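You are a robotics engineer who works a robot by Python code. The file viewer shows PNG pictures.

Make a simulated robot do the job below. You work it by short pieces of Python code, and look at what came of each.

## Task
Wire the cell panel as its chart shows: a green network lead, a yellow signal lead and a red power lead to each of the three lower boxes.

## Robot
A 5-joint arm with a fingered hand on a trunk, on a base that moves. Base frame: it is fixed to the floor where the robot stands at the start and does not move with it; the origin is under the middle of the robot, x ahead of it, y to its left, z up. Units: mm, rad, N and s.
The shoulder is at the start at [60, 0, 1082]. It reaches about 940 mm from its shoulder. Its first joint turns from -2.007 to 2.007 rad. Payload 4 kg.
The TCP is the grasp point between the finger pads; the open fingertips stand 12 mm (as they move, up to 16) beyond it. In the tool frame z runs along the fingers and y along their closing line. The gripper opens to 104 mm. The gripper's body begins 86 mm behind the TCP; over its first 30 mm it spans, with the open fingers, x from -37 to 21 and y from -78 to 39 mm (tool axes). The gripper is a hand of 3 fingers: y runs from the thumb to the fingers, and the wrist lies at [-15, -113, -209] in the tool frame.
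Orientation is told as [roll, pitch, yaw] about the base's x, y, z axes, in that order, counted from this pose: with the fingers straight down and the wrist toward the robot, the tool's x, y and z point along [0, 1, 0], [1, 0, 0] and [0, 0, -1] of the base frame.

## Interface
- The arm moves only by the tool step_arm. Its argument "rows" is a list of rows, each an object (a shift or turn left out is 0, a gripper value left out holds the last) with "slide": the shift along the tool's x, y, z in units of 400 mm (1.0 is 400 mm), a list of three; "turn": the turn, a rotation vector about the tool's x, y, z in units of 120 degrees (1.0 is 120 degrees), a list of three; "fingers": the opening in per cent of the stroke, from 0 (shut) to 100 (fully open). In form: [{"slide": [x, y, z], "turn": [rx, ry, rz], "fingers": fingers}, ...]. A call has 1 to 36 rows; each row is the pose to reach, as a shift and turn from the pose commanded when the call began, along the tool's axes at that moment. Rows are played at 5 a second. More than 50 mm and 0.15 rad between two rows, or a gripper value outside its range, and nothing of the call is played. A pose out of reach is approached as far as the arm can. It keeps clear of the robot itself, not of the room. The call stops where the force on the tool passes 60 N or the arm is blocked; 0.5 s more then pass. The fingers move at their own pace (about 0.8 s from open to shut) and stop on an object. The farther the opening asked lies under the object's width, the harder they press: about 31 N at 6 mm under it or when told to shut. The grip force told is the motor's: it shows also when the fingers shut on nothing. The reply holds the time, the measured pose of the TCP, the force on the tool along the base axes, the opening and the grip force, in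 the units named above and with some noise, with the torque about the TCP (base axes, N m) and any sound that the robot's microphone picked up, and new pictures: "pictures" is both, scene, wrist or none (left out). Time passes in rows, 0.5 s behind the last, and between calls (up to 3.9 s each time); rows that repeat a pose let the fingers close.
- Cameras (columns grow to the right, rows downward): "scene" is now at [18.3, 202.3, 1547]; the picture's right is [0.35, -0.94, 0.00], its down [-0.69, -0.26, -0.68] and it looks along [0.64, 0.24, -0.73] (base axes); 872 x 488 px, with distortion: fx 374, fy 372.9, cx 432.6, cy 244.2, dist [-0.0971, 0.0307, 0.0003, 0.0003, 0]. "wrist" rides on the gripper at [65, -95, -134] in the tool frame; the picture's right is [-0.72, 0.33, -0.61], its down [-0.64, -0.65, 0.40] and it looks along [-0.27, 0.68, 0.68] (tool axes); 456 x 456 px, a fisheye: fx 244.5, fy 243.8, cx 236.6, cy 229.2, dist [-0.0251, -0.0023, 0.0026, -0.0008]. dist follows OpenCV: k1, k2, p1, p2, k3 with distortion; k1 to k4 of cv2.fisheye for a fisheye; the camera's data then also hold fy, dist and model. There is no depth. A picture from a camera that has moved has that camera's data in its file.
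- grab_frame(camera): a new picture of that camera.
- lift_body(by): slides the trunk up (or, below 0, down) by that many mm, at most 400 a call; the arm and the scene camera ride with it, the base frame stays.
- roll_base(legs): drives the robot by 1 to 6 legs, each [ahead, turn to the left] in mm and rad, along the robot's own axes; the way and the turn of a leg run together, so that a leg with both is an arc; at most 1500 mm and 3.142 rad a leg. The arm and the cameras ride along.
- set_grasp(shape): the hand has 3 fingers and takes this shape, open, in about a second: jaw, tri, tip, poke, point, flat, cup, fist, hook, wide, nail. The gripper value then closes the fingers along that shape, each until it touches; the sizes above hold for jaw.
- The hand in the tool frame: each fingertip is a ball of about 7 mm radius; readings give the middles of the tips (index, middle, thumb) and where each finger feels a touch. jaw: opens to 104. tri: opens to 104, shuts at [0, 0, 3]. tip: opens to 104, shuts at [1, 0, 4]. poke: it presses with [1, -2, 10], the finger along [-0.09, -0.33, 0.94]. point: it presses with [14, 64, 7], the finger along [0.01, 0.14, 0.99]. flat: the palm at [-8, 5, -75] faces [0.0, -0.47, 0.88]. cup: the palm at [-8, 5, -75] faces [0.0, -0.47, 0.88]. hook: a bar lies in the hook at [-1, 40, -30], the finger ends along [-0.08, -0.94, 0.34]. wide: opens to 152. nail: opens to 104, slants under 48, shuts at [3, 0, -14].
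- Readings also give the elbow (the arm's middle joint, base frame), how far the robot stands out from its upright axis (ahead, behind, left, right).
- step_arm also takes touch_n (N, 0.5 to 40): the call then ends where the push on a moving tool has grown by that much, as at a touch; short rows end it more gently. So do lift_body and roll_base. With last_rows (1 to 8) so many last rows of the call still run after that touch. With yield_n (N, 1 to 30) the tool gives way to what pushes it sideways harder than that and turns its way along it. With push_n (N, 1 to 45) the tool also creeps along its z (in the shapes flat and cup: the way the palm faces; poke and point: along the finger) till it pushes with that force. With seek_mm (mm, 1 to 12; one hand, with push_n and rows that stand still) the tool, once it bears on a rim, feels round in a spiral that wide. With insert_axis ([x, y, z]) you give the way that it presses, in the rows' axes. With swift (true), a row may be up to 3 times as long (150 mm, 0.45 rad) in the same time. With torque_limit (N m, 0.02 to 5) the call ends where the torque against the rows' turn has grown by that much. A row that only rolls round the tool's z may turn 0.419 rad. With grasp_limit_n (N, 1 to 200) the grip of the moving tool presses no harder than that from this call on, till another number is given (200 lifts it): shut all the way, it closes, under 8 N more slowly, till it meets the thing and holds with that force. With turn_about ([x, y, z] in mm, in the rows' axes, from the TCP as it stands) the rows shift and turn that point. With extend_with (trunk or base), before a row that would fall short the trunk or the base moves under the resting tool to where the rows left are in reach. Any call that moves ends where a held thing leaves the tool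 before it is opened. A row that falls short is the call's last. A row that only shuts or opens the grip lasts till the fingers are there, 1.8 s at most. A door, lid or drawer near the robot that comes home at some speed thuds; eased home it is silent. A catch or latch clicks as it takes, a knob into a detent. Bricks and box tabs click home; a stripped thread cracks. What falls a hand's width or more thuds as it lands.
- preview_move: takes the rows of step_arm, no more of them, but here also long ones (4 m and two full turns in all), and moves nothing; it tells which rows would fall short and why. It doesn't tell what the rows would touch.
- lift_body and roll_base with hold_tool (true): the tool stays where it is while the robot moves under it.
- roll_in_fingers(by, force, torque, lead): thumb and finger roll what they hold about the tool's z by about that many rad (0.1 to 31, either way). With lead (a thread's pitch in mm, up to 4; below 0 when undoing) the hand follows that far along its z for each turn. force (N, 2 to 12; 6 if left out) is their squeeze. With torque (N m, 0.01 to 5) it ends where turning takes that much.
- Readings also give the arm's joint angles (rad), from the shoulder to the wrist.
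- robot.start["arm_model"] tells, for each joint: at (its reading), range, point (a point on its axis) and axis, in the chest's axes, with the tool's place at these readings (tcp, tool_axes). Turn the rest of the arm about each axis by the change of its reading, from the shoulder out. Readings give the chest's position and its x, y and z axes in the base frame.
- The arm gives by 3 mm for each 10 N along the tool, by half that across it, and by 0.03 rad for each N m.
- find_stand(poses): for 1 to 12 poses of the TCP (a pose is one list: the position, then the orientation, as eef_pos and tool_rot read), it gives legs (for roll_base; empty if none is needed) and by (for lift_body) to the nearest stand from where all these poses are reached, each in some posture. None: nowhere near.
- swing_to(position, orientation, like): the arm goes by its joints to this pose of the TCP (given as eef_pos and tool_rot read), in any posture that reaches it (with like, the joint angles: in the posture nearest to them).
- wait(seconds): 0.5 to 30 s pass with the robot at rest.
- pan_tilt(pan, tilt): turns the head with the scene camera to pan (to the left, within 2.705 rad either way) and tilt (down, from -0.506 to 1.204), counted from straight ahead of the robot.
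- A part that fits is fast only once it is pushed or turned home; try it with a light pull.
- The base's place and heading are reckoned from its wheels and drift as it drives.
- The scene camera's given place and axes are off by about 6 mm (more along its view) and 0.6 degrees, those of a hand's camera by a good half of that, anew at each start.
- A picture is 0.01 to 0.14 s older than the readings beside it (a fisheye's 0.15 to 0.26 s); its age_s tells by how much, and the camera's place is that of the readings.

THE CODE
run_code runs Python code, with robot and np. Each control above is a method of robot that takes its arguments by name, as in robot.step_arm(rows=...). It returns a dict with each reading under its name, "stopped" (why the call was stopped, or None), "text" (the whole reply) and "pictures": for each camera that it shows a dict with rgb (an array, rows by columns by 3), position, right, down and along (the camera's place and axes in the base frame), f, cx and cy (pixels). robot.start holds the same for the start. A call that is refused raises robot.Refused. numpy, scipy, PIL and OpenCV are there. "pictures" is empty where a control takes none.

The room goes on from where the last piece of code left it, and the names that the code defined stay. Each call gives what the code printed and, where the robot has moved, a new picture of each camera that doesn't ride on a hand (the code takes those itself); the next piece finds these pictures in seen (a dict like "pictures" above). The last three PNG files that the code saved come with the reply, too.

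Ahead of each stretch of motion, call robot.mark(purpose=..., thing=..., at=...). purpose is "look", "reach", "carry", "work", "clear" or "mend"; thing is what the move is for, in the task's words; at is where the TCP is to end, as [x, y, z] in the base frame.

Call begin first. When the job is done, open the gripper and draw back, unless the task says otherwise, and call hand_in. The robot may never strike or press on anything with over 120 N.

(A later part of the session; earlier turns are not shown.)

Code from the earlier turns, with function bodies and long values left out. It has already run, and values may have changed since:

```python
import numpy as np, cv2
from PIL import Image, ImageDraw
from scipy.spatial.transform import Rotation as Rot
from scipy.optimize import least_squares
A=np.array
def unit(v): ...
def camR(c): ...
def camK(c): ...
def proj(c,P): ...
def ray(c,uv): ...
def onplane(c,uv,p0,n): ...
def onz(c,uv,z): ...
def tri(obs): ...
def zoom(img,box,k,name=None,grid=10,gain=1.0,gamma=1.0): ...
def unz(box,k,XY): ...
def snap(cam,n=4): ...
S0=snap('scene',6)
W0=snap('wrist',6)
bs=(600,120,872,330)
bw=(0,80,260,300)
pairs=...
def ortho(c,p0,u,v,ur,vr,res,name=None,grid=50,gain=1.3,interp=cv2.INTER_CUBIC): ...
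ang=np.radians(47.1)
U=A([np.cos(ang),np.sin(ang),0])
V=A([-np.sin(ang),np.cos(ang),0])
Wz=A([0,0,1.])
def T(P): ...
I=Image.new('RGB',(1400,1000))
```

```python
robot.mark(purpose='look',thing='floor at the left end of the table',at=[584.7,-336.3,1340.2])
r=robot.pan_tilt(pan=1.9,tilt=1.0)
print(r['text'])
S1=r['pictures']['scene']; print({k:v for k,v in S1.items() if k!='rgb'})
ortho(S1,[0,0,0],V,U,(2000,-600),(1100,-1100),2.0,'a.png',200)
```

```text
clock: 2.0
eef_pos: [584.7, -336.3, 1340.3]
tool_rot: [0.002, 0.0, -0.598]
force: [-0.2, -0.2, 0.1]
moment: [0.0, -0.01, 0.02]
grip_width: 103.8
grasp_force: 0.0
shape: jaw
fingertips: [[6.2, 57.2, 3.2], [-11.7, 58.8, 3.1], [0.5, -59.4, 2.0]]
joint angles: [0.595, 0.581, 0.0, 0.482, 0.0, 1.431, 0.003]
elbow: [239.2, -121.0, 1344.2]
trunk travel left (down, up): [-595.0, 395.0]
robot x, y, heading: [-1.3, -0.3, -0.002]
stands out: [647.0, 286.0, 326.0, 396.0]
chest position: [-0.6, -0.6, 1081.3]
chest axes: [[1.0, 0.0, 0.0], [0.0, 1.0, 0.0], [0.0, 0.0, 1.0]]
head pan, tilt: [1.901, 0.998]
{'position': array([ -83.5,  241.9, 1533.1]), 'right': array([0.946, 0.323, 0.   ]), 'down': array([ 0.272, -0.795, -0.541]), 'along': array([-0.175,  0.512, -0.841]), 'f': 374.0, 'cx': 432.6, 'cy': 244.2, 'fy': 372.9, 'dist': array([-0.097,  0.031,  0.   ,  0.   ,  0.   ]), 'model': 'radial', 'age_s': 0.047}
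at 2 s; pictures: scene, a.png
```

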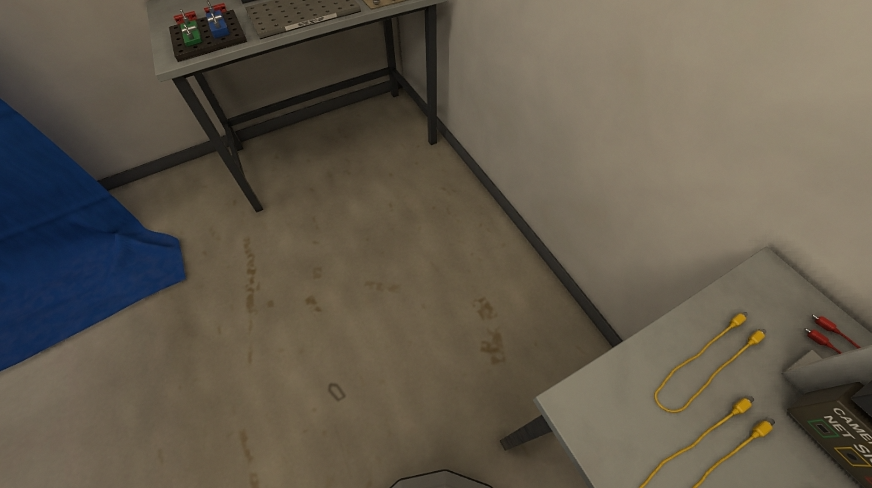

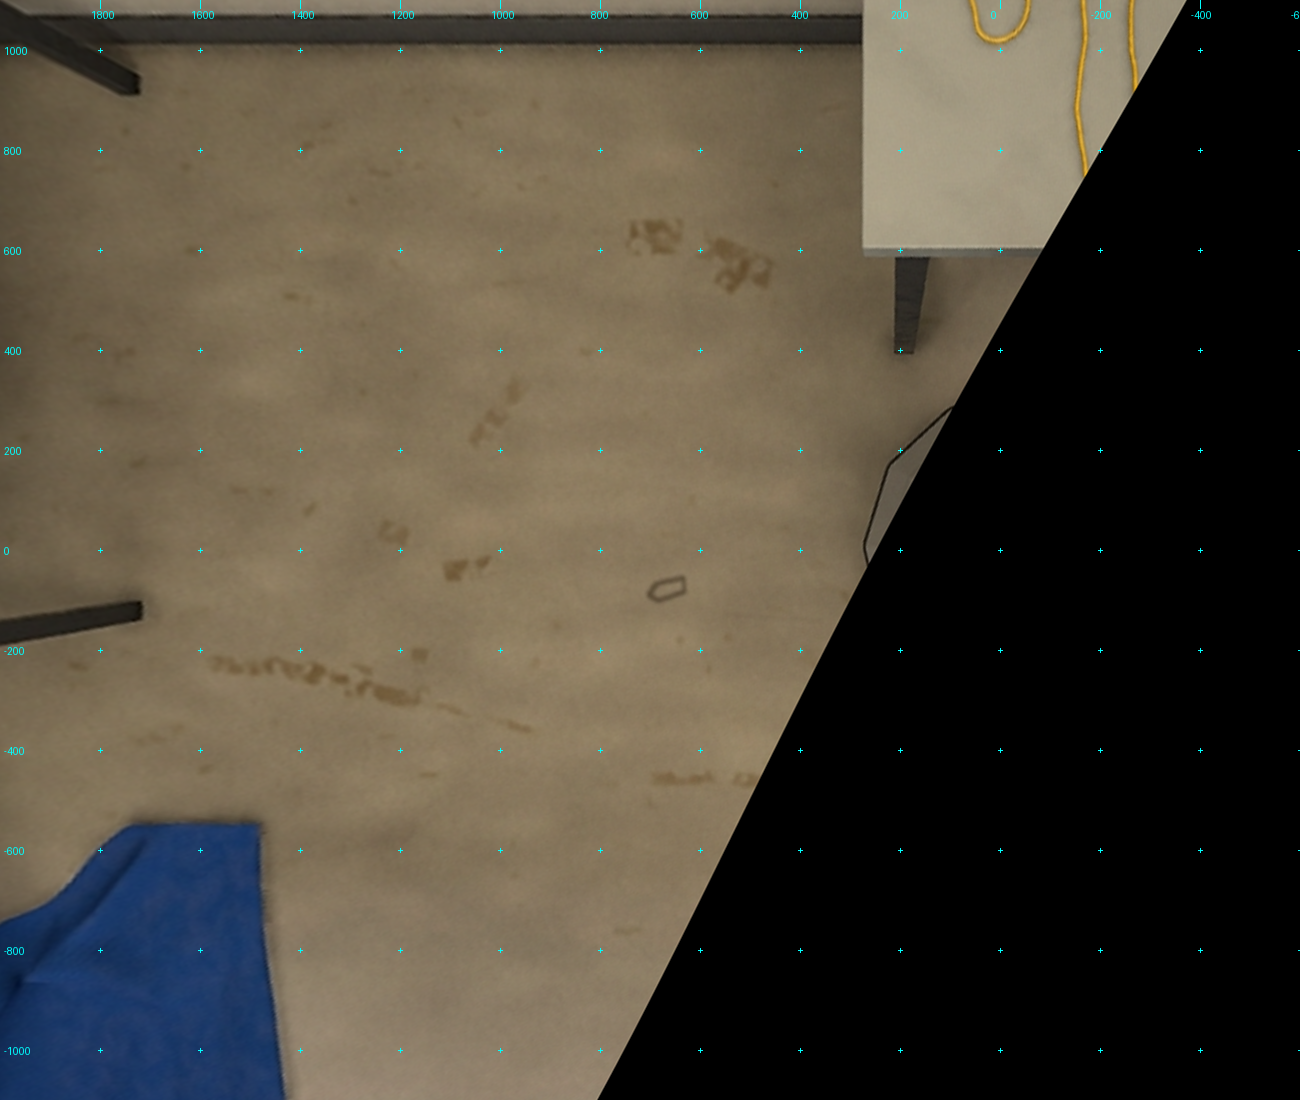

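```python
lib1=r'''
def Rz(a): return Rot.from_rotvec([0,0,a]).as_matrix()
def Ry(a): return Rot.from_rotvec([0,a,0]).as_matrix()
def Rv(v): return Rot.from_rotvec(v).as_matrix()
def rv(R): return Rot.from_matrix(R).as_rotvec()
R0=A([[0,1,0],[1,0,0],[0,0,-1.]]).T
def rpy2R(r): return Rot.from_euler('xyz',r).as_matrix()@R0
def R2rpy(R): return Rot.from_matrix(R@R0.T).as_euler('xyz')
AM=robot.start['arm_model']; JI=[0,1,3,5,6]
Q0=A(AM['at'])[JI]; QR=A(AM['range'])[JI]; JP=A(AM['point'])[JI]; JA=A([unit(a) for a in A(AM['axis'])[JI]])
TC0=A(AM['tcp']); TR0=Rot.from_matrix(A(AM['tool_axes']).T).as_matrix()
def fk(q,pts=False):
    R=np.eye(3); t=np.zeros(3); P=[]
    for i in range(5):
        P.append(R@JP[i]+t)
        Ri=Rv(JA[i]*(q[i]-Q0[i])); ti=JP[i]-Ri@JP[i]
        t=R@ti+t; R=R@Ri
    if pts: return R@TC0+t,R@TR0,P
    return R@TC0+t,R@TR0
AT=TR0.T@JA[4]; WT=TR0.T@(JP[3]-TC0)
def _pl(v):
    e=Rz(-Q0[0])@A([1.,0,0]); return np.hypot(v@e,v[2]),np.arctan2(v@e,v[2])
L1,a1=_pl(JP[2]-JP[1]); L2,a2=_pl(JP[3]-JP[2]); _,a3=_pl(JA[4])
o1=a1-Q0[1]; o2=a2-Q0[1]-Q0[2]; o3=a3-Q0[1]-Q0[2]-Q0[3]
def ik(p,R):
    """chest frame. returns q, out-of-plane error (rad), reach ratio"""
    W=p+R@WT-JP[1]; az=np.arctan2(W[1],W[0]); e=A([np.cos(az),np.sin(az),0]); n=A([-e[1],e[0],0])
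    a=R@AT; err=np.arcsin(a@n); h=W@e; d=np.hypot(h,W[2]); rr=d/(L1+L2)
    c=np.clip((d*d-L1*L1-L2*L2)/(2*L1*L2),-1,1); b=np.arccos(c)
    A1=np.arctan2(h,W[2])-np.arctan2(L2*np.sin(b),L1+L2*np.cos(b))
    q2=A1-o1; q4=A1+b-o2-q2; q6=np.arctan2(a@e,a[2])%(2*np.pi)-o3-q2-q4
    q=A([-az,q2,q4,q6,0.]); _,Rr=fk(q); q[4]=rv(Rr.T@R)@AT
    M=Rr.T@R; b0=unit(np.cross(AT,[1,0,0])); b1=M@b0
    q[4]=np.arctan2(np.cross(b0,b1)@AT,b0@b1)
    return q,err,rr
def qmargin(q): return np.minimum(q-QR[:,0],QR[:,1]-q).min()
def upd(r):
    global ST
    ST=r; return r
def pose(r=None):
    r=r or ST; return A(r['eef_pos'],float),rpy2R(r['tool_rot'])
def chest(r=None):
    r=r or ST; h=r['robot x, y, heading'][2]; return A(r['chest position'],float),Rz(h)
def joints(r=None): return A((r or ST)['joint angles'])[JI]
def mkrow(p0,Ra,p,R,f=None):
    d={'slide':(Ra.T@(p-p0)/400).tolist(),'turn':(rv(Ra.T@R)/np.radians(120)).tolist()}
    if f is not None: d['fingers']=float(f)
    return d
'''
open('lib1.py','w').write(lib1); exec(lib1)
upd(r)
print(AT,WT,L1,L2,o1,o2,o3)
p,R=pose(); c,Rc=chest()
print(fk(joints())[0],Rc.T@(p-c)); print(ik(Rc.T@(p-c),Rc.T@R),joints())
def prevq(q):
    pp,RR=fk(q); return robot.preview_move(rows=[mkrow(p,R,c+Rc@pp,Rc@RR)])['text']
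for q1 in (-1.0,-1.4,-1.6,-1.8,-1.93):
    print(q1,prevq(A([q1,0.9,0.9,0.6,0])))
for e in (0.01,0.03,0.06,0.1):
    print(e,robot.preview_move(rows=[mkrow(p,R,p+[0,0,-30],Rz(e)@R)])['text'])
```

```text
[0.    0.602 0.799] [ -15.102 -113.449 -209.245] 341.42916936689386 356.5152014846162 0.10960812433144074 -0.10509256116050214 -6.247787628343993e-05
[ 584.415 -336.687  259.375] [ 585.97  -334.529  259.   ]
(array([0.59 , 0.585, 0.476, 1.435, 0.006]), np.float64(-0.0017265664048166521), np.float64(0.9914708805923561)) [0.595 0.581 0.482 1.431 0.003]
-1.0 would fall short: row 1 (row 1: the arm can't take that pose from this posture; short by 599.0 mm and 0.908 rad; another posture of the arm reaches the last pose; with extend_with the robot looks for a place from which the rows are in reach)
fingertips at the last pose, as now bent (base frame): [[494.0, 711.0, 1024.0], [509.0, 702.0, 1023.0], [436.0, 609.0, 1014.0]]
-1.4 would fall short: row 1 (row 1: the arm can't take that pose from this posture; short by 1143.0 mm and 1.902 rad; another posture of the arm reaches the last pose; with extend_with the robot looks for a place from which the rows are in reach)
fingertips at the last pose, as now bent (base frame): [[182.0, 824.0, 1024.0], [199.0, 822.0, 1023.0], [168.0, 708.0, 1014.0]]
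-1.6 would fall short: row 1 (row 1: the arm can't take that pose from this posture; short by 1221.0 mm and 2.112 rad; another posture of the arm reaches the last pose; with extend_with the robot looks for a place from which the rows are in reach)
fingertips at the last pose, as now bent (base frame): [[16.0, 832.0, 1024.0], [33.0, 833.0, 1023.0], [25.0, 715.0, 1014.0]]
-1.8 would fall short: row 1 (row 1: the arm can't take that pose from this posture; short by 1302.0 mm and 2.339 rad; another posture of the arm reaches the last pose; with extend_with the robot looks for a place from which the rows are in reach)
fingertips at the last pose, as now bent (base frame): [[-148.0, 807.0, 1024.0], [-132.0, 812.0, 1023.0], [-116.0, 694.0, 1014.0]]
-1.93 would fall short: row 1 (row 1: the arm can't take that pose from this posture; short by 1332.0 mm and 2.496 rad; another posture of the arm reaches the last pose; with extend_with the robot looks for a place from which the rows are in reach)
fingertips at the last pose, as now bent (base frame): [[-251.0, 773.0, 1024.0], [-236.0, 780.0, 1023.0], [-205.0, 666.0, 1014.0]]
0.01 every row is in reach
fingertips at the last pose, as now bent (base frame): [[636.0, -364.0, 1307.0], [627.0, -379.0, 1306.0], [535.0, -304.0, 1308.0]]
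0.03 every row is in reach
fingertips at the last pose, as now bent (base frame): [[636.0, -363.0, 1307.0], [628.0, -378.0, 1306.0], [535.0, -305.0, 1308.0]]
0.06 every row is in reach
fingertips at the last pose, as now bent (base frame): [[637.0, -362.0, 1307.0], [629.0, -377.0, 1306.0], [534.0, -307.0, 1308.0]]
0.1 would fall short: row 1 (row 1: the arm is stretched; short by 10.0 mm and 0.07 rad; no clear posture reaches the last pose from here; it does with the base -100.0 mm ahead and 0.0 to the left and the trunk moved by 300.0; with extend_with the robot looks for a place from which the rows are in reach)
fingertips at the last pose, as now bent (base frame): [[638.0, -360.0, 1307.0], [631.0, -375.0, 1306.0], [533.0, -309.0, 1308.0]]
at 2 s; pictures: scene
```

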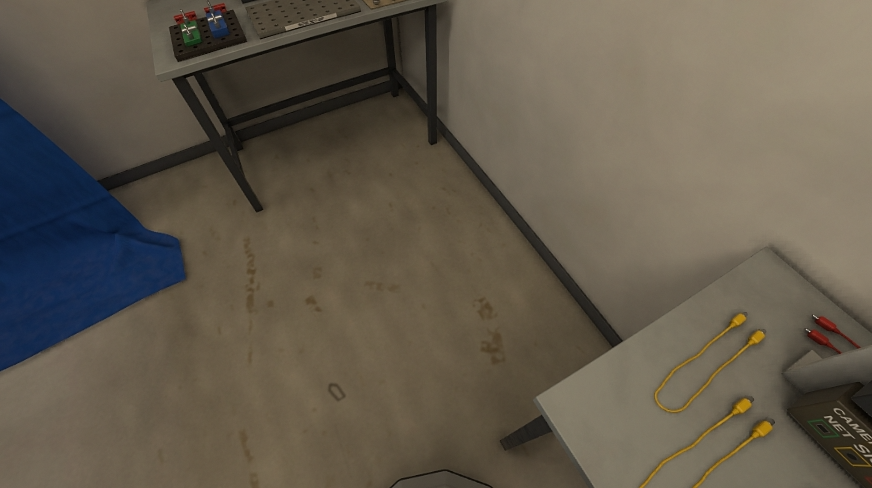

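```python
def prevq(q,n=30):
    q0=joints(); rows=[]
    for t in np.linspace(0,1,n+1)[1:]:
        pp,RR=fk(q0+(q-q0)*t); rows.append(mkrow(p,R,c+Rc@pp,Rc@RR))
    return robot.preview_move(rows=rows)['text'].split('\nfingertips')[0]
for q2,q4,q6 in ((0.9,0.9,0.6),(0.3,1.7,0.4),(-0.1,2.2,0.4)):
  for q1 in (-1.0,-1.4,-1.6,-1.8,-1.93):
    print(q2,q1,prevq(A([q1,q2,q4,q6,0]))[:230])
print(robot.find_stand(poses=[list(600*U-200*V+A([0,0,900]))+[0,0,0.2]])['text'])
print(robot.find_stand(poses=[list(850*U-200*V+A([0,0,900]))+[0,0,0.8]])['text'])
print(robot.find_stand(poses=[list(1200*U-200*V+A([0,0,900]))+[0,0,0.8]])['text'])
```

```text
0.9 -1.0 every row is in reach
0.9 -1.4 every row is in reach
0.9 -1.6 every row is in reach
0.9 -1.8 every row is in reach
0.9 -1.93 every row is in reach
0.3 -1.0 every row is in reach
0.3 -1.4 every row is in reach
0.3 -1.6 every row is in reach
0.3 -1.8 every row is in reach
0.3 -1.93 would fall short: row 29, 30 (row 29: the arm would meet the robot's body; short by 23.0 mm and 0.035 rad; the last pose is in reach with the trunk moved by 350.0 mm; with extend_with the robot looks for a place from which the row
-0.1 -1.0 every row is in reach
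-0.1 -1.4 every row is in reach
-0.1 -1.6 every row is in reach
-0.1 -1.8 every row is in reach
-0.1 -1.93 would fall short: row 30 (row 30: the arm would meet the robot's body; short by 41.0 mm and 0.087 rad; no clear posture reaches the last pose from here; with extend_with the robot looks for a place from which the rows are in reach
legs: [[0.0, -0.785], [-212.1, 0.0], [0.0, 0.785]]
by: 0.0
legs: [[225.0, 0.0]]
by: 0.0
legs: None
by: None
at 2 s; pictures: scene
```

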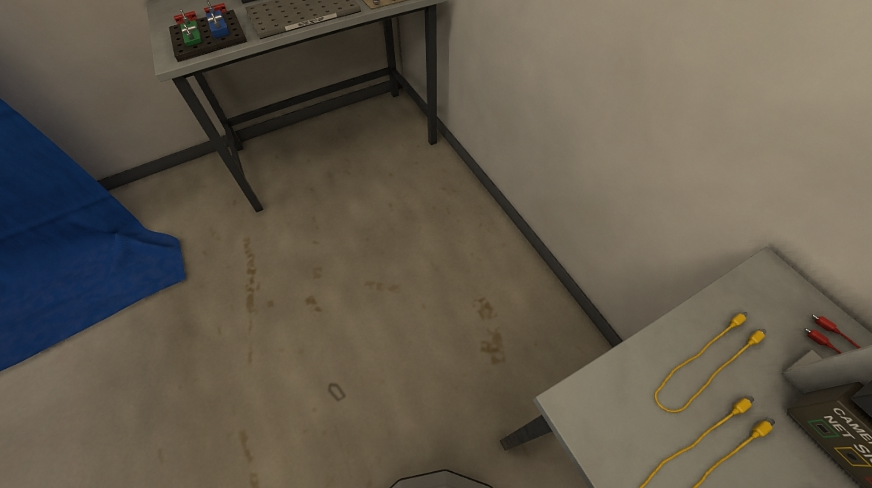

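```python
def B(P): P=A(P,float); return P[...,0:1]*U+P[...,1:2]*V+P[...,2:3]*Wz
def simlegs(x,legs,n=20):
    x=A(x,float).copy(); out=[x.copy()]
    for d,t in legs:
        for i in range(n):
            x[:2]+=d/n*A([np.cos(x[2]+t/n/2),np.sin(x[2]+t/n/2)]); x[2]+=t/n; out.append(x.copy())
    return A(out)
legs=[[0,np.radians(-42.9)],[-100,0],[-262,np.radians(-25)],[-400,0]]
path=simlegs([0,0,-ang],legs); print(path[-1],np.degrees(path[-1,2]))
print('leg',np.hypot(path[:,0]-364,path[:,1]-215).min(),np.hypot(path[:,0]-364,path[:,1]-170).min(),'corner',np.hypot(path[:,0]-305,path[:,1]-245).min())
e=path[-1]; at=B([e[0],e[1],0])+Rz(e[2]+ang)@A([585,-336,1340.])
robot.mark(purpose='reach',thing='yellow signal lead',at=at.tolist())
r=robot.pan_tilt(pan=0.8,tilt=0.72); S2=snap('scene',4)
r=upd(robot.roll_base(legs=legs)); print(r['text'])
S3=snap('scene',4)
zoom(S3,(200,60,700,440),3,'a.png',20,gain=1.4)
```

```text
[225.307 716.293  -2.007] -114.9999999999999
leg 337.5816909667314 353.8605514151303 corner 271.48260289157815
scene spread [0. 0. 0.] noise 0.6025734670941696
clock: 10.7
eef_pos: [-461.0, -34.7, 1341.1]
tool_rot: [0.0, 0.0, -1.793]
force: [-0.4, 0.3, 0.1]
moment: [0.02, 0.0, 0.0]
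grip_width: 103.8
grasp_force: 0.1
shape: jaw
fingertips: [[6.2, 57.2, 3.2], [-11.7, 58.8, 3.1], [0.5, -59.4, 2.0]]
joint angles: [0.595, 0.581, 0.0, 0.482, 0.0, 1.431, 0.003]
elbow: [-388.1, 364.0, 1344.3]
trunk travel left (down, up): [-595.0, 395.0]
robot x, y, heading: [-363.0, 632.3, -1.193]
stands out: [647.0, 286.0, 326.0, 396.0]
chest position: [-363.5, 633.4, 1080.7]
chest axes: [[0.3682, -0.9297, 0.0003], [0.9297, 0.3682, 0.0], [-0.0001, 0.0003, 1.0]]
head pan, tilt: [0.798, 0.719]
scene spread [0. 0. 0.] noise 0.6032444811195935
at 11 s; pictures: scene, a.png
```

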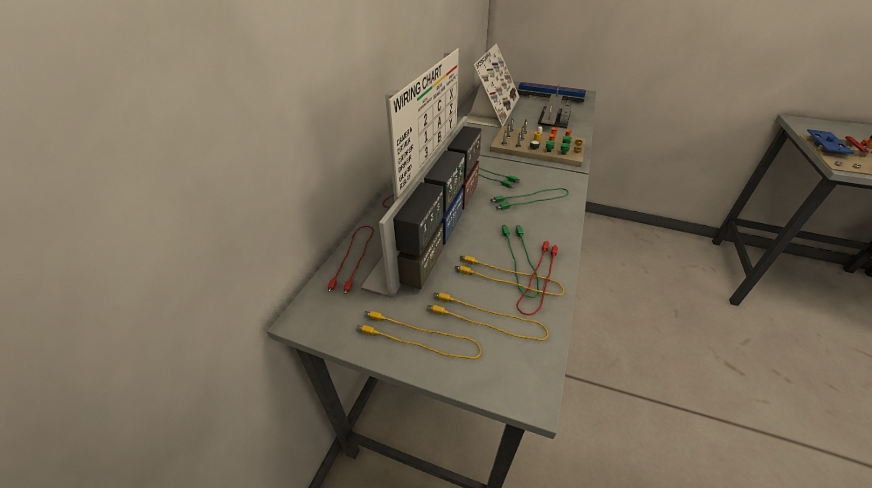

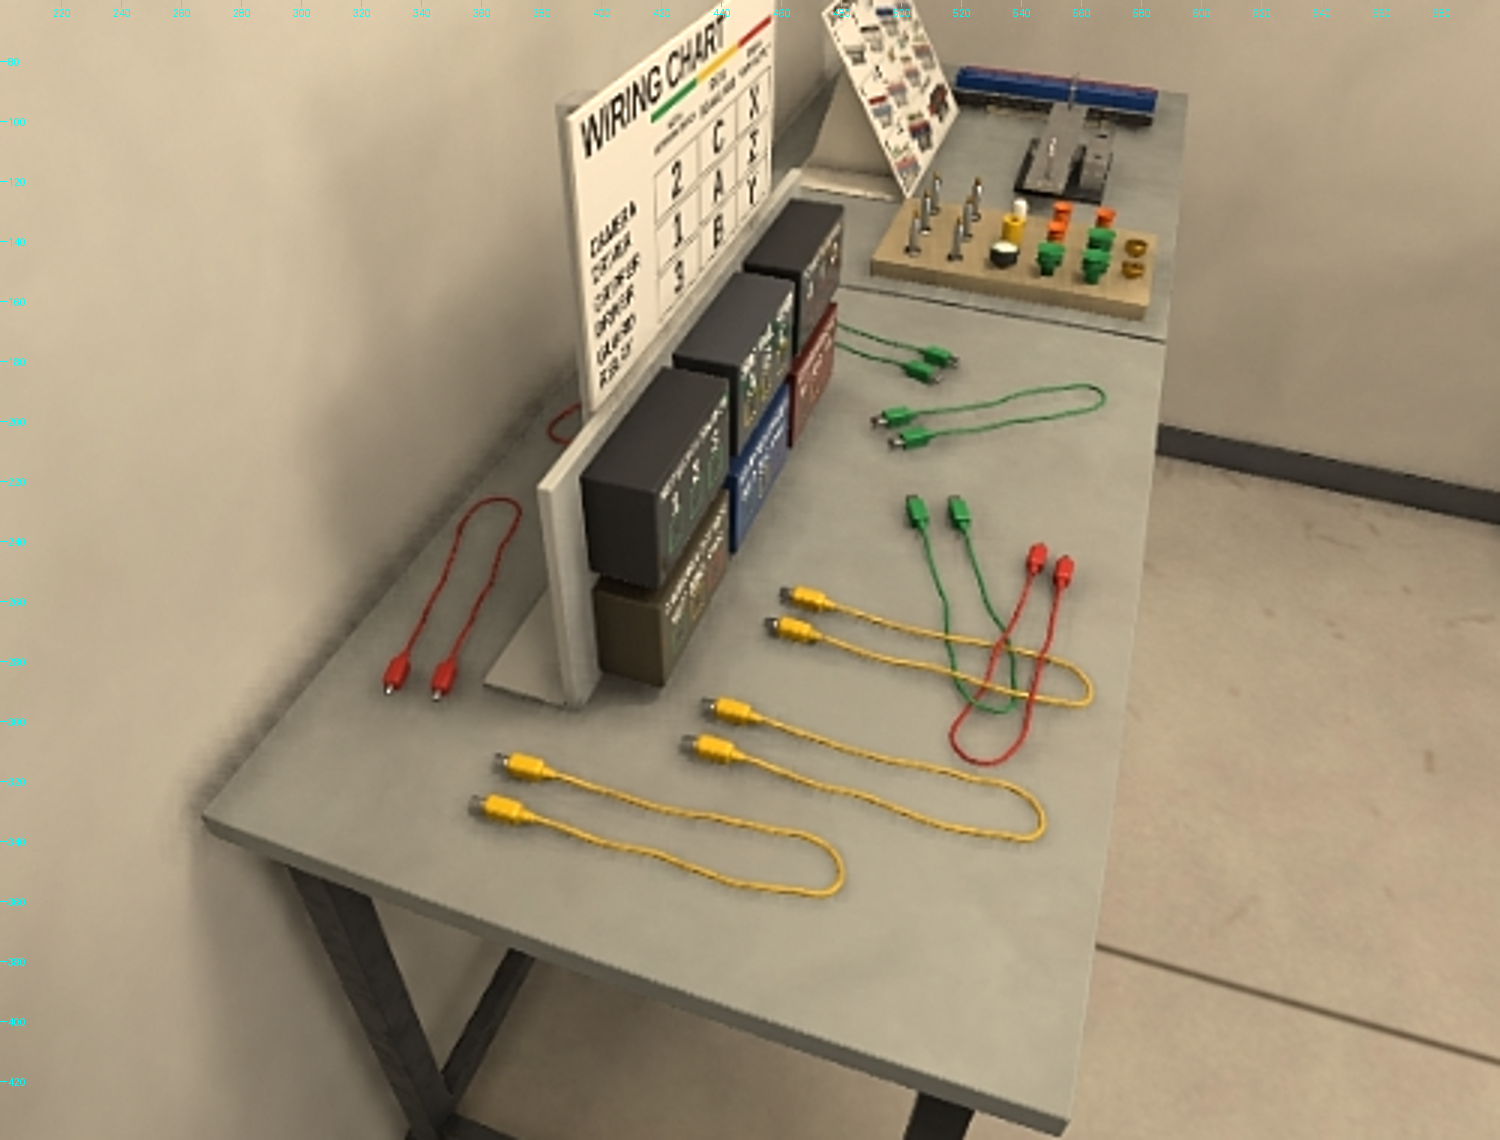

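```python
import pickle
zoom(S3,(350,30,510,310),5,'a.png',20,gain=1.5)
zoom(S0,(310,20,590,300),5,'b.png',20,gain=1.5)
zoom(S2,(0,0,872,488),2,'c.png',50,gain=1.4)
```

```text
at 11 s; pictures: a.png, b.png, c.png
```

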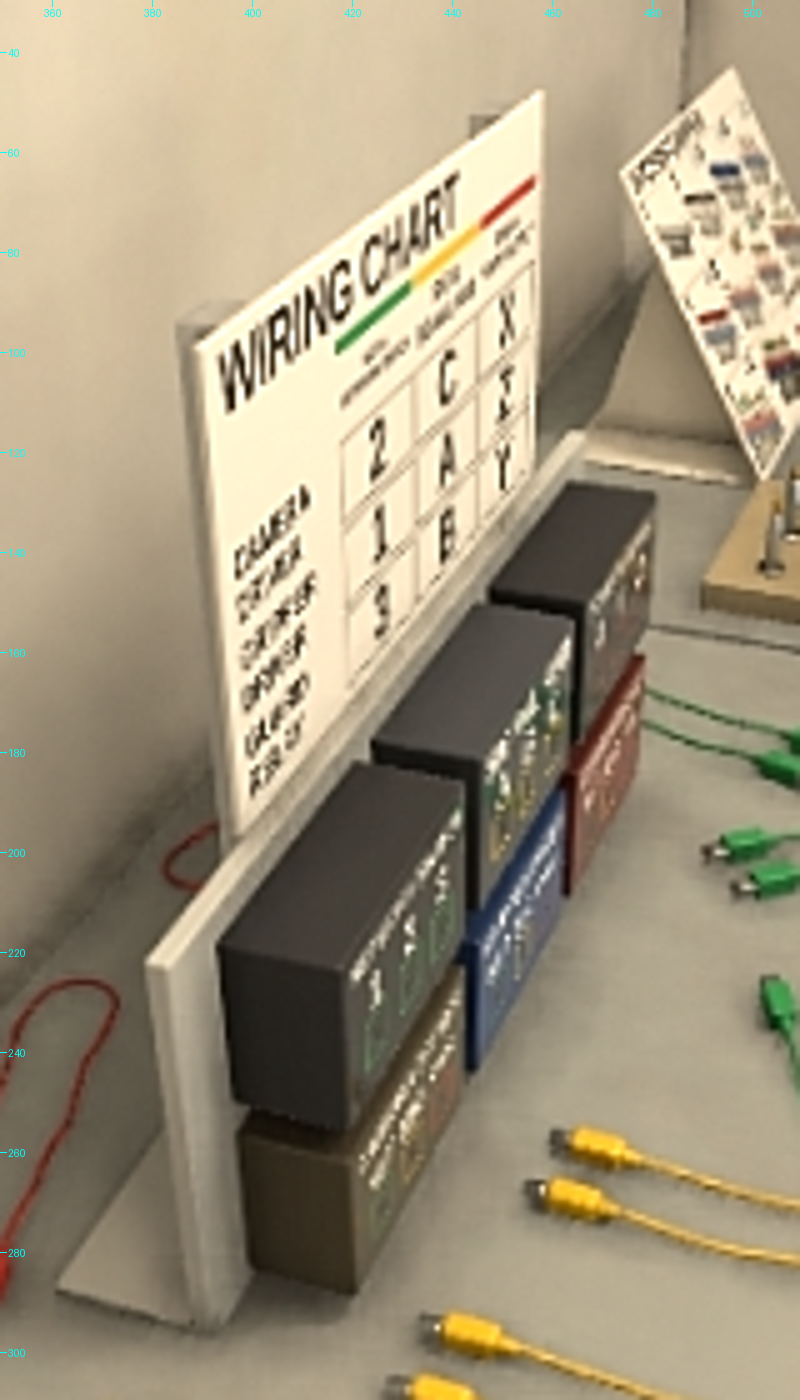

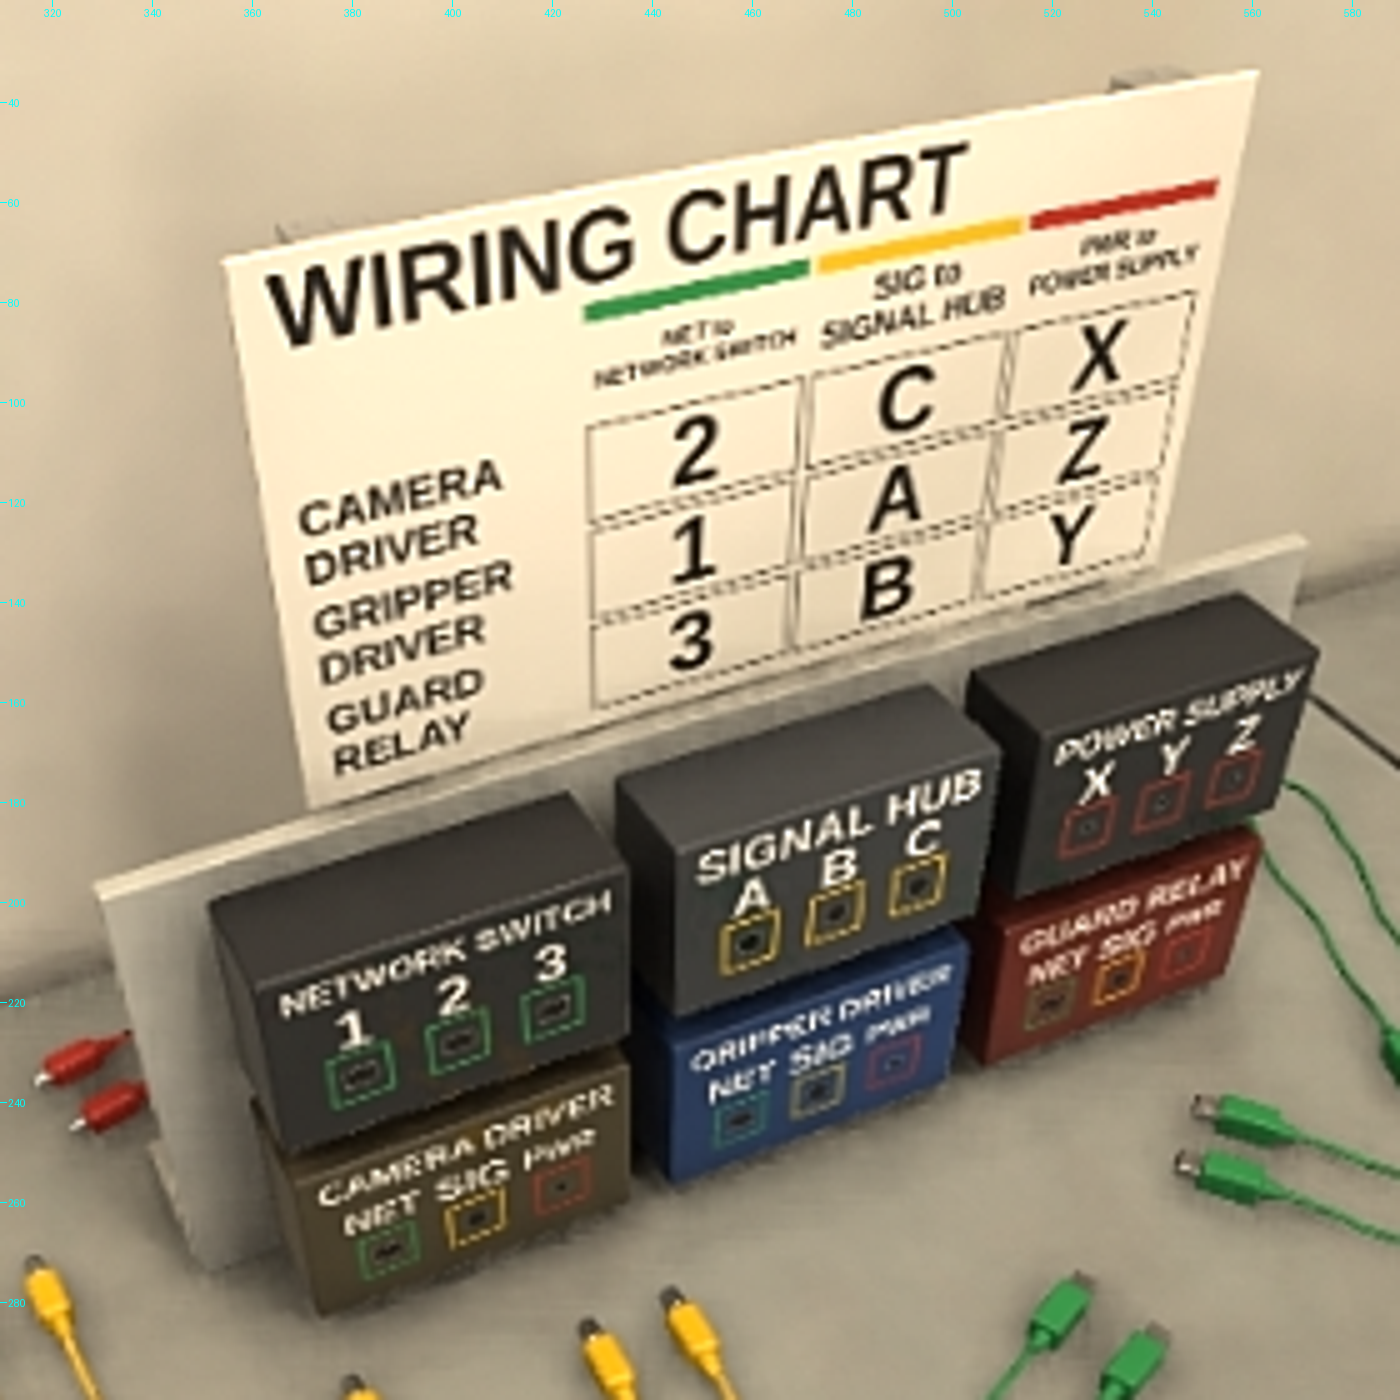

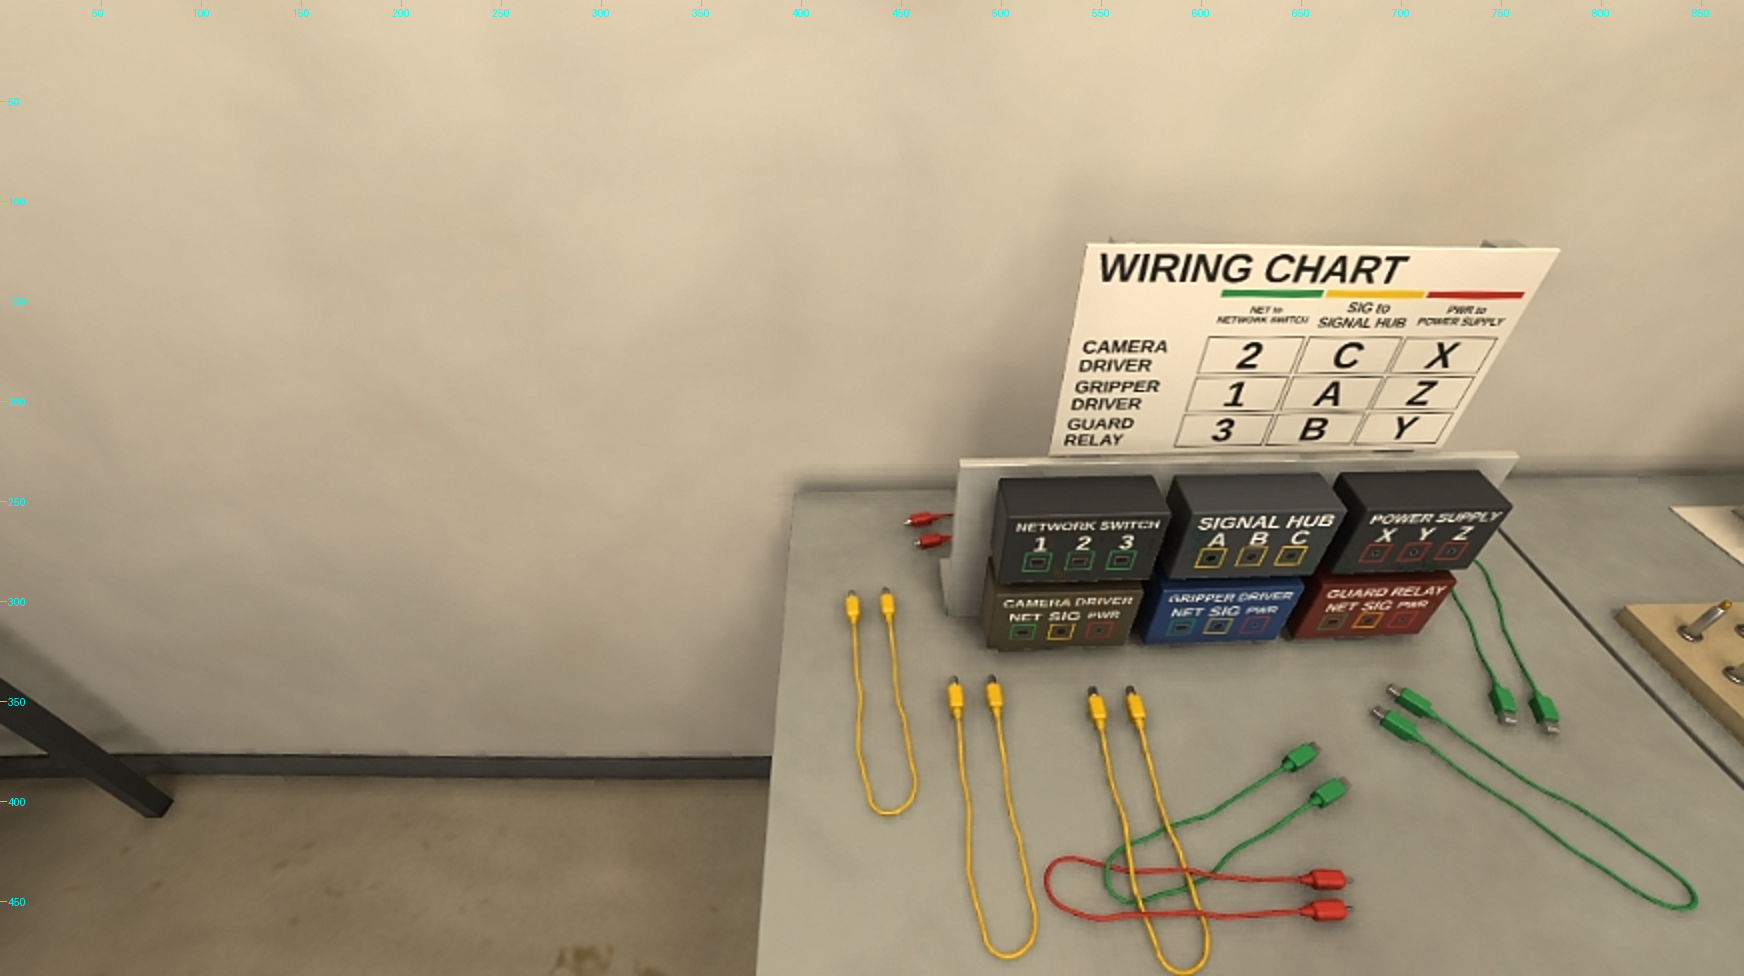

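```python
lib2=r'''
def cmask(im,col):
    im=np.asarray(im,float); r,g,b=im[...,0],im[...,1],im[...,2]; s=r+g+b+1e-6
    if col=='y': return (b/s<0.15)&(r>70)&(g/r.clip(1)>0.55)&(g/r.clip(1)<0.95)
    if col=='g': return (g/s>0.45)&(g>25)
    if col=='r': return (r/s>0.56)&(r>45)&(g/r.clip(1)<0.45)
def blobs(c,col,rad=2.2,k=4,amin=25):
    im=cv2.resize(np.asarray(c['rgb'],np.float32),None,fx=k,fy=k,interpolation=cv2.INTER_CUBIC)
    m=cmask(im,col).astype(np.uint8); n=int(rad*k)*2+1
    m=cv2.morphologyEx(m,cv2.MORPH_OPEN,cv2.getStructuringElement(cv2.MORPH_ELLIPSE,(n,n)))
    N,lab,st,ce=cv2.connectedComponentsWithStats(m)
    return [((ce[i]+.5)/k-.5,st[i,4]/k/k) for i in range(1,N) if st[i,4]/k/k>amin]
'''
open('lib2.py','w').write(lib2); exec(lib2)
PL={'Y1a':(730,165),'Y1b':(733,125),'Y2a':(610,60),'Y2b':(610,18),'Y3a':(590,-87),'Y3b':(590,-127),'G1a':(523,-280),'G1b':(487,-292),'G2a':(555,-398),'G2b':(582,-430),'G3a':(578,-534),'G3b':(565,-577),'R1a':(405,-255),'R1b':(380,-243),'R2a':(877,72),'R2b':(838,65)}
views={'S0':S0,'S1':S1,'S2':S2,'S3':S3,'W0':W0}
OBS=[]
for vn in ('S0','S1','S2','S3'):
    cam=views[vn]
    for col in 'ygr':
        for uv,ar in blobs(cam,col,1.9,amin=20):
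            P=T(onz(cam,uv,880)); best=min([k for k in PL if k[0].lower()==col],key=lambda k:np.hypot(*(P[:2]-PL[k])))
            d=np.hypot(*(P[:2]-PL[best]))
            if d<70 and ar<300: print(vn,col,uv,round(ar),P[:2].round(),best,round(d))
```

```text
S0 y [319.932 280.488] 80 [728. 125.] Y1b 5
S0 y [448.352 287.249] 89 [ 584. -125.] Y3b 7
S0 y [302.658 287.518] 83 [726. 165.] Y1a 4
S0 y [431.921 294.057] 95 [583. -85.] Y3a 7
S0 y [383.958 305.313] 97 [603.  19.] Y2b 8
S0 y [366.036 312.594] 103 [602.  60.] Y2a 8
S0 g [605.164 229.419] 64 [ 563. -574.] G3b 3
S0 g [590.487 230.755] 60 [ 577. -536.] G3a 2
S0 g [559.917 244.051] 86 [ 576. -433.] G2b 7
S0 g [556.427 255.318] 96 [ 550. -401.] G2a 6
S0 g [520.987 282.809] 94 [ 522. -276.] G1a 4
S0 g [535.577 293.424] 99 [ 483. -288.] G1b 6
S0 r [324.979 231.742] 62 [876.  72.] R2a 1
S0 r [332.234 240.704] 71 [837.  65.] R2b 1
S0 r [543.295 328.711] 107 [ 404. -249.] R1a 6
S0 r [546.319 341.019] 120 [ 379. -237.] R1b 6
S1 y [736.551 320.768] 142 [753. 163.] Y1a 23
S1 y [755.016 337.978] 150 [756. 122.] Y1b 23
S1 y [740.384 406.639] 211 [626.  56.] Y2a 17
S1 y [760.797 429.468] 235 [626.  15.] Y2b 17
S1 r [826.609 324.203] 171 [909.  69.] R2a 32
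S1 r [819.106 337.946] 186 [868.  60.] R2a 15
S2 y [443.412 303.517] 72 [735. 121.] Y1b 5
S2 y [426.016 304.698] 72 [733. 161.] Y1a 4
S2 y [496.783 349.431] 106 [608.  15.] Y2b 4
S2 y [477.394 350.172] 105 [607.  56.] Y2a 5
S2 y [567.329 355.02 ] 110 [ 589. -130.] Y3b 4
S2 y [548.006 355.16 ] 109 [590. -90.] Y3a 3
S2 g [750.458 349.206] 122 [ 581. -543.] G3a 9
S2 g [706.947 351.359] 141 [ 581. -440.] G2b 10
S2 g [771.085 353.684] 128 [ 568. -582.] G3b 6
S2 g [699.475 362.743] 153 [ 555. -408.] G2a 10
S2 g [648.845 378.667] 135 [ 526. -281.] G1a 4
S2 g [663.148 396.423] 149 [ 488. -293.] G1b 2
S2 r [460.679 259.417] 55 [883.  69.] R2a 7
S2 r [465.397 269.877] 62 [844.  60.] R2b 8
S2 r [661.761 439.344] 174 [ 409. -253.] R1a 4
S2 r [661.946 454.671] 194 [ 383. -242.] R1b 4
S3 y [469.472 259.152] 46 [ 584. -109.] Y3b 19
S3 y [464.661 269.686] 62 [585. -67.] Y3a 21
S3 y [443.991 296.891] 72 [605.  37.] Y2b 20
S3 y [438.418 309.688] 86 [604.  78.] Y2a 19
S3 y [375.552 315.638] 83 [732. 144.] Y1b 19
S3 y [368.173 329.818] 96 [729. 185.] Y1a 20
S3 g [511.353 178.645] 34 [ 559. -550.] G3a 25
S3 g [505.58  183.245] 33 [ 572. -513.] G3a 21
S3 g [498.983 198.669] 34 [ 573. -414.] G2b 19
S3 g [504.799 205.391] 38 [ 548. -383.] G2a 17
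S3 g [505.42  230.448] 39 [ 520. -260.] G1a 20
S3 g [518.794 229.314] 24 [ 485. -279.] G1b 13
S3 r [545.032 245.459] 35 [ 403. -234.] R1a 21
S3 r [553.802 250.525] 44 [ 378. -221.] R1b 22
S3 r [332.105 283.434] 56 [877.  93.] R2a 21
S3 r [347.786 285.056] 57 [838.  84.] R2b 19
at 11 s; pictures: none, as the robot has not moved
```

```python
OBS=[]
for vn in ('S0','S1','S2','S3'):
    cam=views[vn]; off={'S1':(22,-3),'S3':(0,19)}.get(vn,(0,0))
    for col in 'ygr':
        for uv,ar in blobs(cam,col,1.9,amin=30):
            P=T(onz(cam,uv,880)); P[:2]-=off; best=min([k for k in PL if k[0].lower()==col],key=lambda k:np.hypot(*(P[:2]-PL[k])))
            d=np.hypot(*(P[:2]-PL[best]))
            if d<18 and ar<300: OBS.append((vn,best,uv,0.8))
b3=(350,30); b0=(310,20)
man={'chartTL':((226,263),(200,347)),'chartTR':((1258,74),(542,92)),'chartBL':((309,807),(238,833)),'plateTLf':((103,897),(168,967)),'plateTLb':((94,886),(147,961)),'plateTRf':((1307,543),(584,433)),
'b1TLb':((209,901),(218,940)),'b1TLf':((256,984),(342,968)),'b1TRb':((568,791),(358,761)),'b1TRf':((628,867),(466,783)),'b2TLb':((616,776),(371,741)),'b2TLf':((677,847),(471,758)),'b2TRb':((927,683),(478,603)),'b2TRf':((1000,748),(573,619)),
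'b3TLb':((967,670),(490,590)),'b3TLf':((1040,732),(583,602)),'b3TRb':((1238,592),(568,482)),'b3TRf':((1320,651),(656,492)),'l1BLf':((318,1316),(353,1292)),'l2BLf':((672,1182),(476,1072)),'l3BLf':((985,1066),(571,896)),
'greenL':((585,314),(336,349)),'redR':((1217,187),(535,180)),'gridTL':((587,428),(341,442)),'gridBL':((594,709),(349,690))}
for k,(a,b) in man.items():
    OBS+= [('S0',k,unz(b0,5,a),0.5),('S3',k,unz(b3,5,b),0.5)]
for k,(a,b) in pairs.items(): OBS+=[('S0',k,unz(bs,5,a),0.5),('W0',k,unz(bw,5,b),0.5)]
b3b=(200,60)
for k,a in {'corner':(1163,341),'tabBL':(203,816),'tabFL':(1066,1120),'board1':(1146,303),'gauge':(1004,246)}.items(): OBS.append(('S3',k,unz(b3b,3,a),0.6))
for k,a in {'chartTL':(1087,245),'chartTR':(1560,250),'chartBL':(1050,455),'plateTLf':(961,464),'tabBL':(795,492),'greenL':(1222,293),'redR':(1524,295),'gridTL':(1208,337),'gridBL':(1174,445),'sheet':(1670,507),'board3':(1625,604),'b3TRf':(1512,508),'l1BLf':(987,649)}.items(): OBS.append(('S2',k,unz((0,0),2,a),0.8))
OBS+=[('S1','tabFL',A([535,397.]),1.0),('S1','tabBL',A([768,247.]),1.0),('S0','tabBL',A([255.5,237.5]),1.0)]
def fixcam(c,e,dp=None):
    d=dict(c); R=camR(c); Rn=R@Rv(e[:3]); pos=c['position']+R@e[3:6]
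    if dp is not None:
        Rd=Rz(dp[2]); Rn=Rd@Rn; pos=Rd@pos+A([dp[0],dp[1],0])
    d['right'],d['down'],d['along']=Rn.T; d['position']=pos; return d
names=sorted(set(o[1] for o in OBS)); X0=[]
for k in names:
    ob=[(views[o[0]],o[2]) for o in OBS if o[1]==k]
    X0.append(tri(ob)[0] if k not in PL and not k.startswith('tab') else onz(ob[0][0],ob[0][1],880))
def cams(x):
    return {'S0':fixcam(S0,x[:6]),'S1':fixcam(S1,x[:6]),'S2':fixcam(S2,x[:6]),'S3':fixcam(S3,x[:6],x[12:15]),'W0':fixcam(W0,x[6:12])}
def res(x,show=False):
    C=cams(x); X=dict(zip(names,x[16:].reshape(-1,3))); r=[]
    for vn,k,uv,s in OBS:
        e=(proj(C[vn],X[k])-uv); r+=list(e/s)
        if show and np.hypot(*e)>1.2: print(vn,k,e)
    r+=list(x[:3]/0.01)+list(x[3:6]/6)+list(x[6:9]/0.006)+list(x[9:12]/3.5)+[x[12]/10,x[13]/10,x[14]/0.02]
    for k in names:
        if k in PL: r.append((X[k][2]-x[15]-7)/1.0)
        if k in('corner','tabBL','tabFL','sheet'): r.append((X[k][2]-x[15])/1.0)
    for g in (['chartTL','chartTR'],['greenL','redR'],['plateTLf','plateTLb','plateTRf'],[k for k in names if k[0]=='b' and k[2]=='T'],['l1BLf','l2BLf','l3BLf']):
        z=A([X[k][2] for k in g]); r+=list((z-z.mean())/0.5)
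    r+=list((X['chartTL']-X['chartBL'])[:2]/1.0)+list((X['gridTL']-X['gridBL'])[:2]/1.0)
    return A(r)
x0=np.r_[np.zeros(15),875,np.ravel(X0)]
sol=least_squares(res,x0,loss='soft_l1',x_scale='jac'); x=sol.x; res(x,True)
print('scene',np.degrees(x[:3]),x[3:6],'wrist',np.degrees(x[6:9]),x[9:12],'base',x[12:15],'zt',x[15])
cov=np.linalg.inv(sol.jac.T@sol.jac); print('sd',np.sqrt(np.diag(cov))[:16])
XW=dict(zip(names,x[16:].reshape(-1,3)))
for k in names: print(k,T(XW[k]).round(1))
```

```text
S3 tabBL [-0.075 -1.426]
S1 tabFL [ 0.55  -1.495]
S0 tabBL [-0.457  1.111]
scene [ 0.158 -0.77   0.223] [-2.013 -4.358  2.207] wrist [-0.036 -0.046  0.149] [ 2.108  0.928 -0.452] base [-1.261  2.381 -0.001] zt 860.9800555907173
sd [0.001 0.003 0.002 1.649 2.149 2.2   0.004 0.005 0.004 3.208 3.167 3.289 1.993 4.196 0.002 5.409]
G1a [ 541.1 -275.2  868.1]
G1b [ 502.  -287.2  868. ]
G2a [ 570.7 -401.4  868.1]
G2b [ 596.9 -433.5  868.1]
G3a [ 597.2 -536.2  868. ]
G3b [ 583.8 -575.4  868. ]
R1a [ 421.7 -247.4  868.1]
R1b [ 395.8 -235.6  868. ]
R2a [906.3  82.1 868.1]
R2b [866.   73.  868.1]
Y1a [752.4 176.3 867.9]
Y1b [754.9 134.8 868. ]
Y2a [624.4  67.4 867.9]
Y2b [624.8  25.8 867.9]
Y3a [605.6 -80.8 868. ]
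Y3b [ 604.9 -122.2  868. ]
b1TLb [ 742.9   24.8 1077.7]
b1TLf [ 686.6   24.1 1077.7]
b1TRb [ 741.5 -130.3 1077.7]
b1TRf [ 685.5 -130.1 1077.6]
b2TLb [ 742.6 -152.4 1077.5]
b2TLf [ 689.7 -153.4 1077.5]
b2TRb [ 741.4 -306.8 1077.7]
b2TRf [ 686.1 -307.7 1077.7]
b3TLb [ 741.3 -327.6 1077.7]
b3TLf [ 687.4 -329.5 1077.7]
b3TRb [ 742.1 -483.5 1077.6]
b3TRf [ 685.1 -484.4 1077.6]
board1 [ 354.6 -763.1  885.6]
board2 [ 355.1 -976.3  885.4]
board3 [ 710.5 -766.6  882.2]
chartBL [ 753.6  -23.8 1099.2]
chartTL [ 753.3  -23.9 1315.2]
chartTR [ 751.8 -437.4 1315.2]
corner [ 325.7 -723.1  861.1]
gauge [ 544.3 -803.   912.8]
greenL [ 752.1 -148.  1273. ]
gridBL [ 751.5 -147.4 1107.2]
gridTL [ 751.3 -147.4 1230.9]
l1BLf [687.   26.5 876.2]
l2BLf [ 686.1 -152.1  876.1]
l3BLf [ 684.9 -330.   876.1]
nut1 [ 379.7 -835.8  901.5]
nut2 [ 380.7 -905.3  900.3]
plate [  438.2 -1104.9   867. ]
plateTLb [ 754.6   65.1 1092.4]
plateTLf [ 745.9   64.2 1092.4]
plateTRf [ 745.  -524.9 1092.4]
redR [ 751.6 -428.2 1273. ]
sheet [  902.6 -1013.7   860.7]
sheet2 [  713.1 -1012.9   867.2]
tabBL [975.2 256.7 860.8]
tabFL [327.3 260.9 860.6]
yel [ 543.1 -871.9  922.5]
at 11 s; pictures: none, as the robot has not moved
```

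```python
ES=x[:6].copy(); EW=x[6:12].copy(); DP=x[12:15].copy(); ZT=x[15]
r=upd(robot.set_grasp(shape='tip')); print(r['text'])
W1=snap('wrist',4); zoom(W1,(0,0,456,456),2,'a.png',50,gain=1.3)
```

```text
clock: 11.6
eef_pos: [-461.1, -35.2, 1340.9]
tool_rot: [0.0, 0.0, -1.793]
force: [-0.4, -0.4, -0.2]
moment: [0.0, 0.01, -0.01]
grip_width: 97.8
grasp_force: 0.1
shape: tip
fingertips: [[-0.2, 58.1, 2.3], [-9.8, -3.7, -44.4], [0.5, -59.4, 2.0]]
joint angles: [0.595, 0.581, 0.0, 0.483, 0.0, 1.431, 0.003]
elbow: [-388.1, 364.0, 1344.3]
trunk travel left (down, up): [-595.0, 395.0]
robot x, y, heading: [-363.0, 632.2, -1.193]
stands out: [643.0, 286.0, 326.0, 381.0]
chest position: [-363.4, 632.9, 1080.7]
chest axes: [[0.3677, -0.9299, -0.0001], [0.9299, 0.3677, 0.0], [0.0, -0.0001, 1.0]]
head pan, tilt: [0.798, 0.719]
wrist spread [0. 0. 0.] noise 5.58177342448827
at 12 s; pictures: scene, a.png
```

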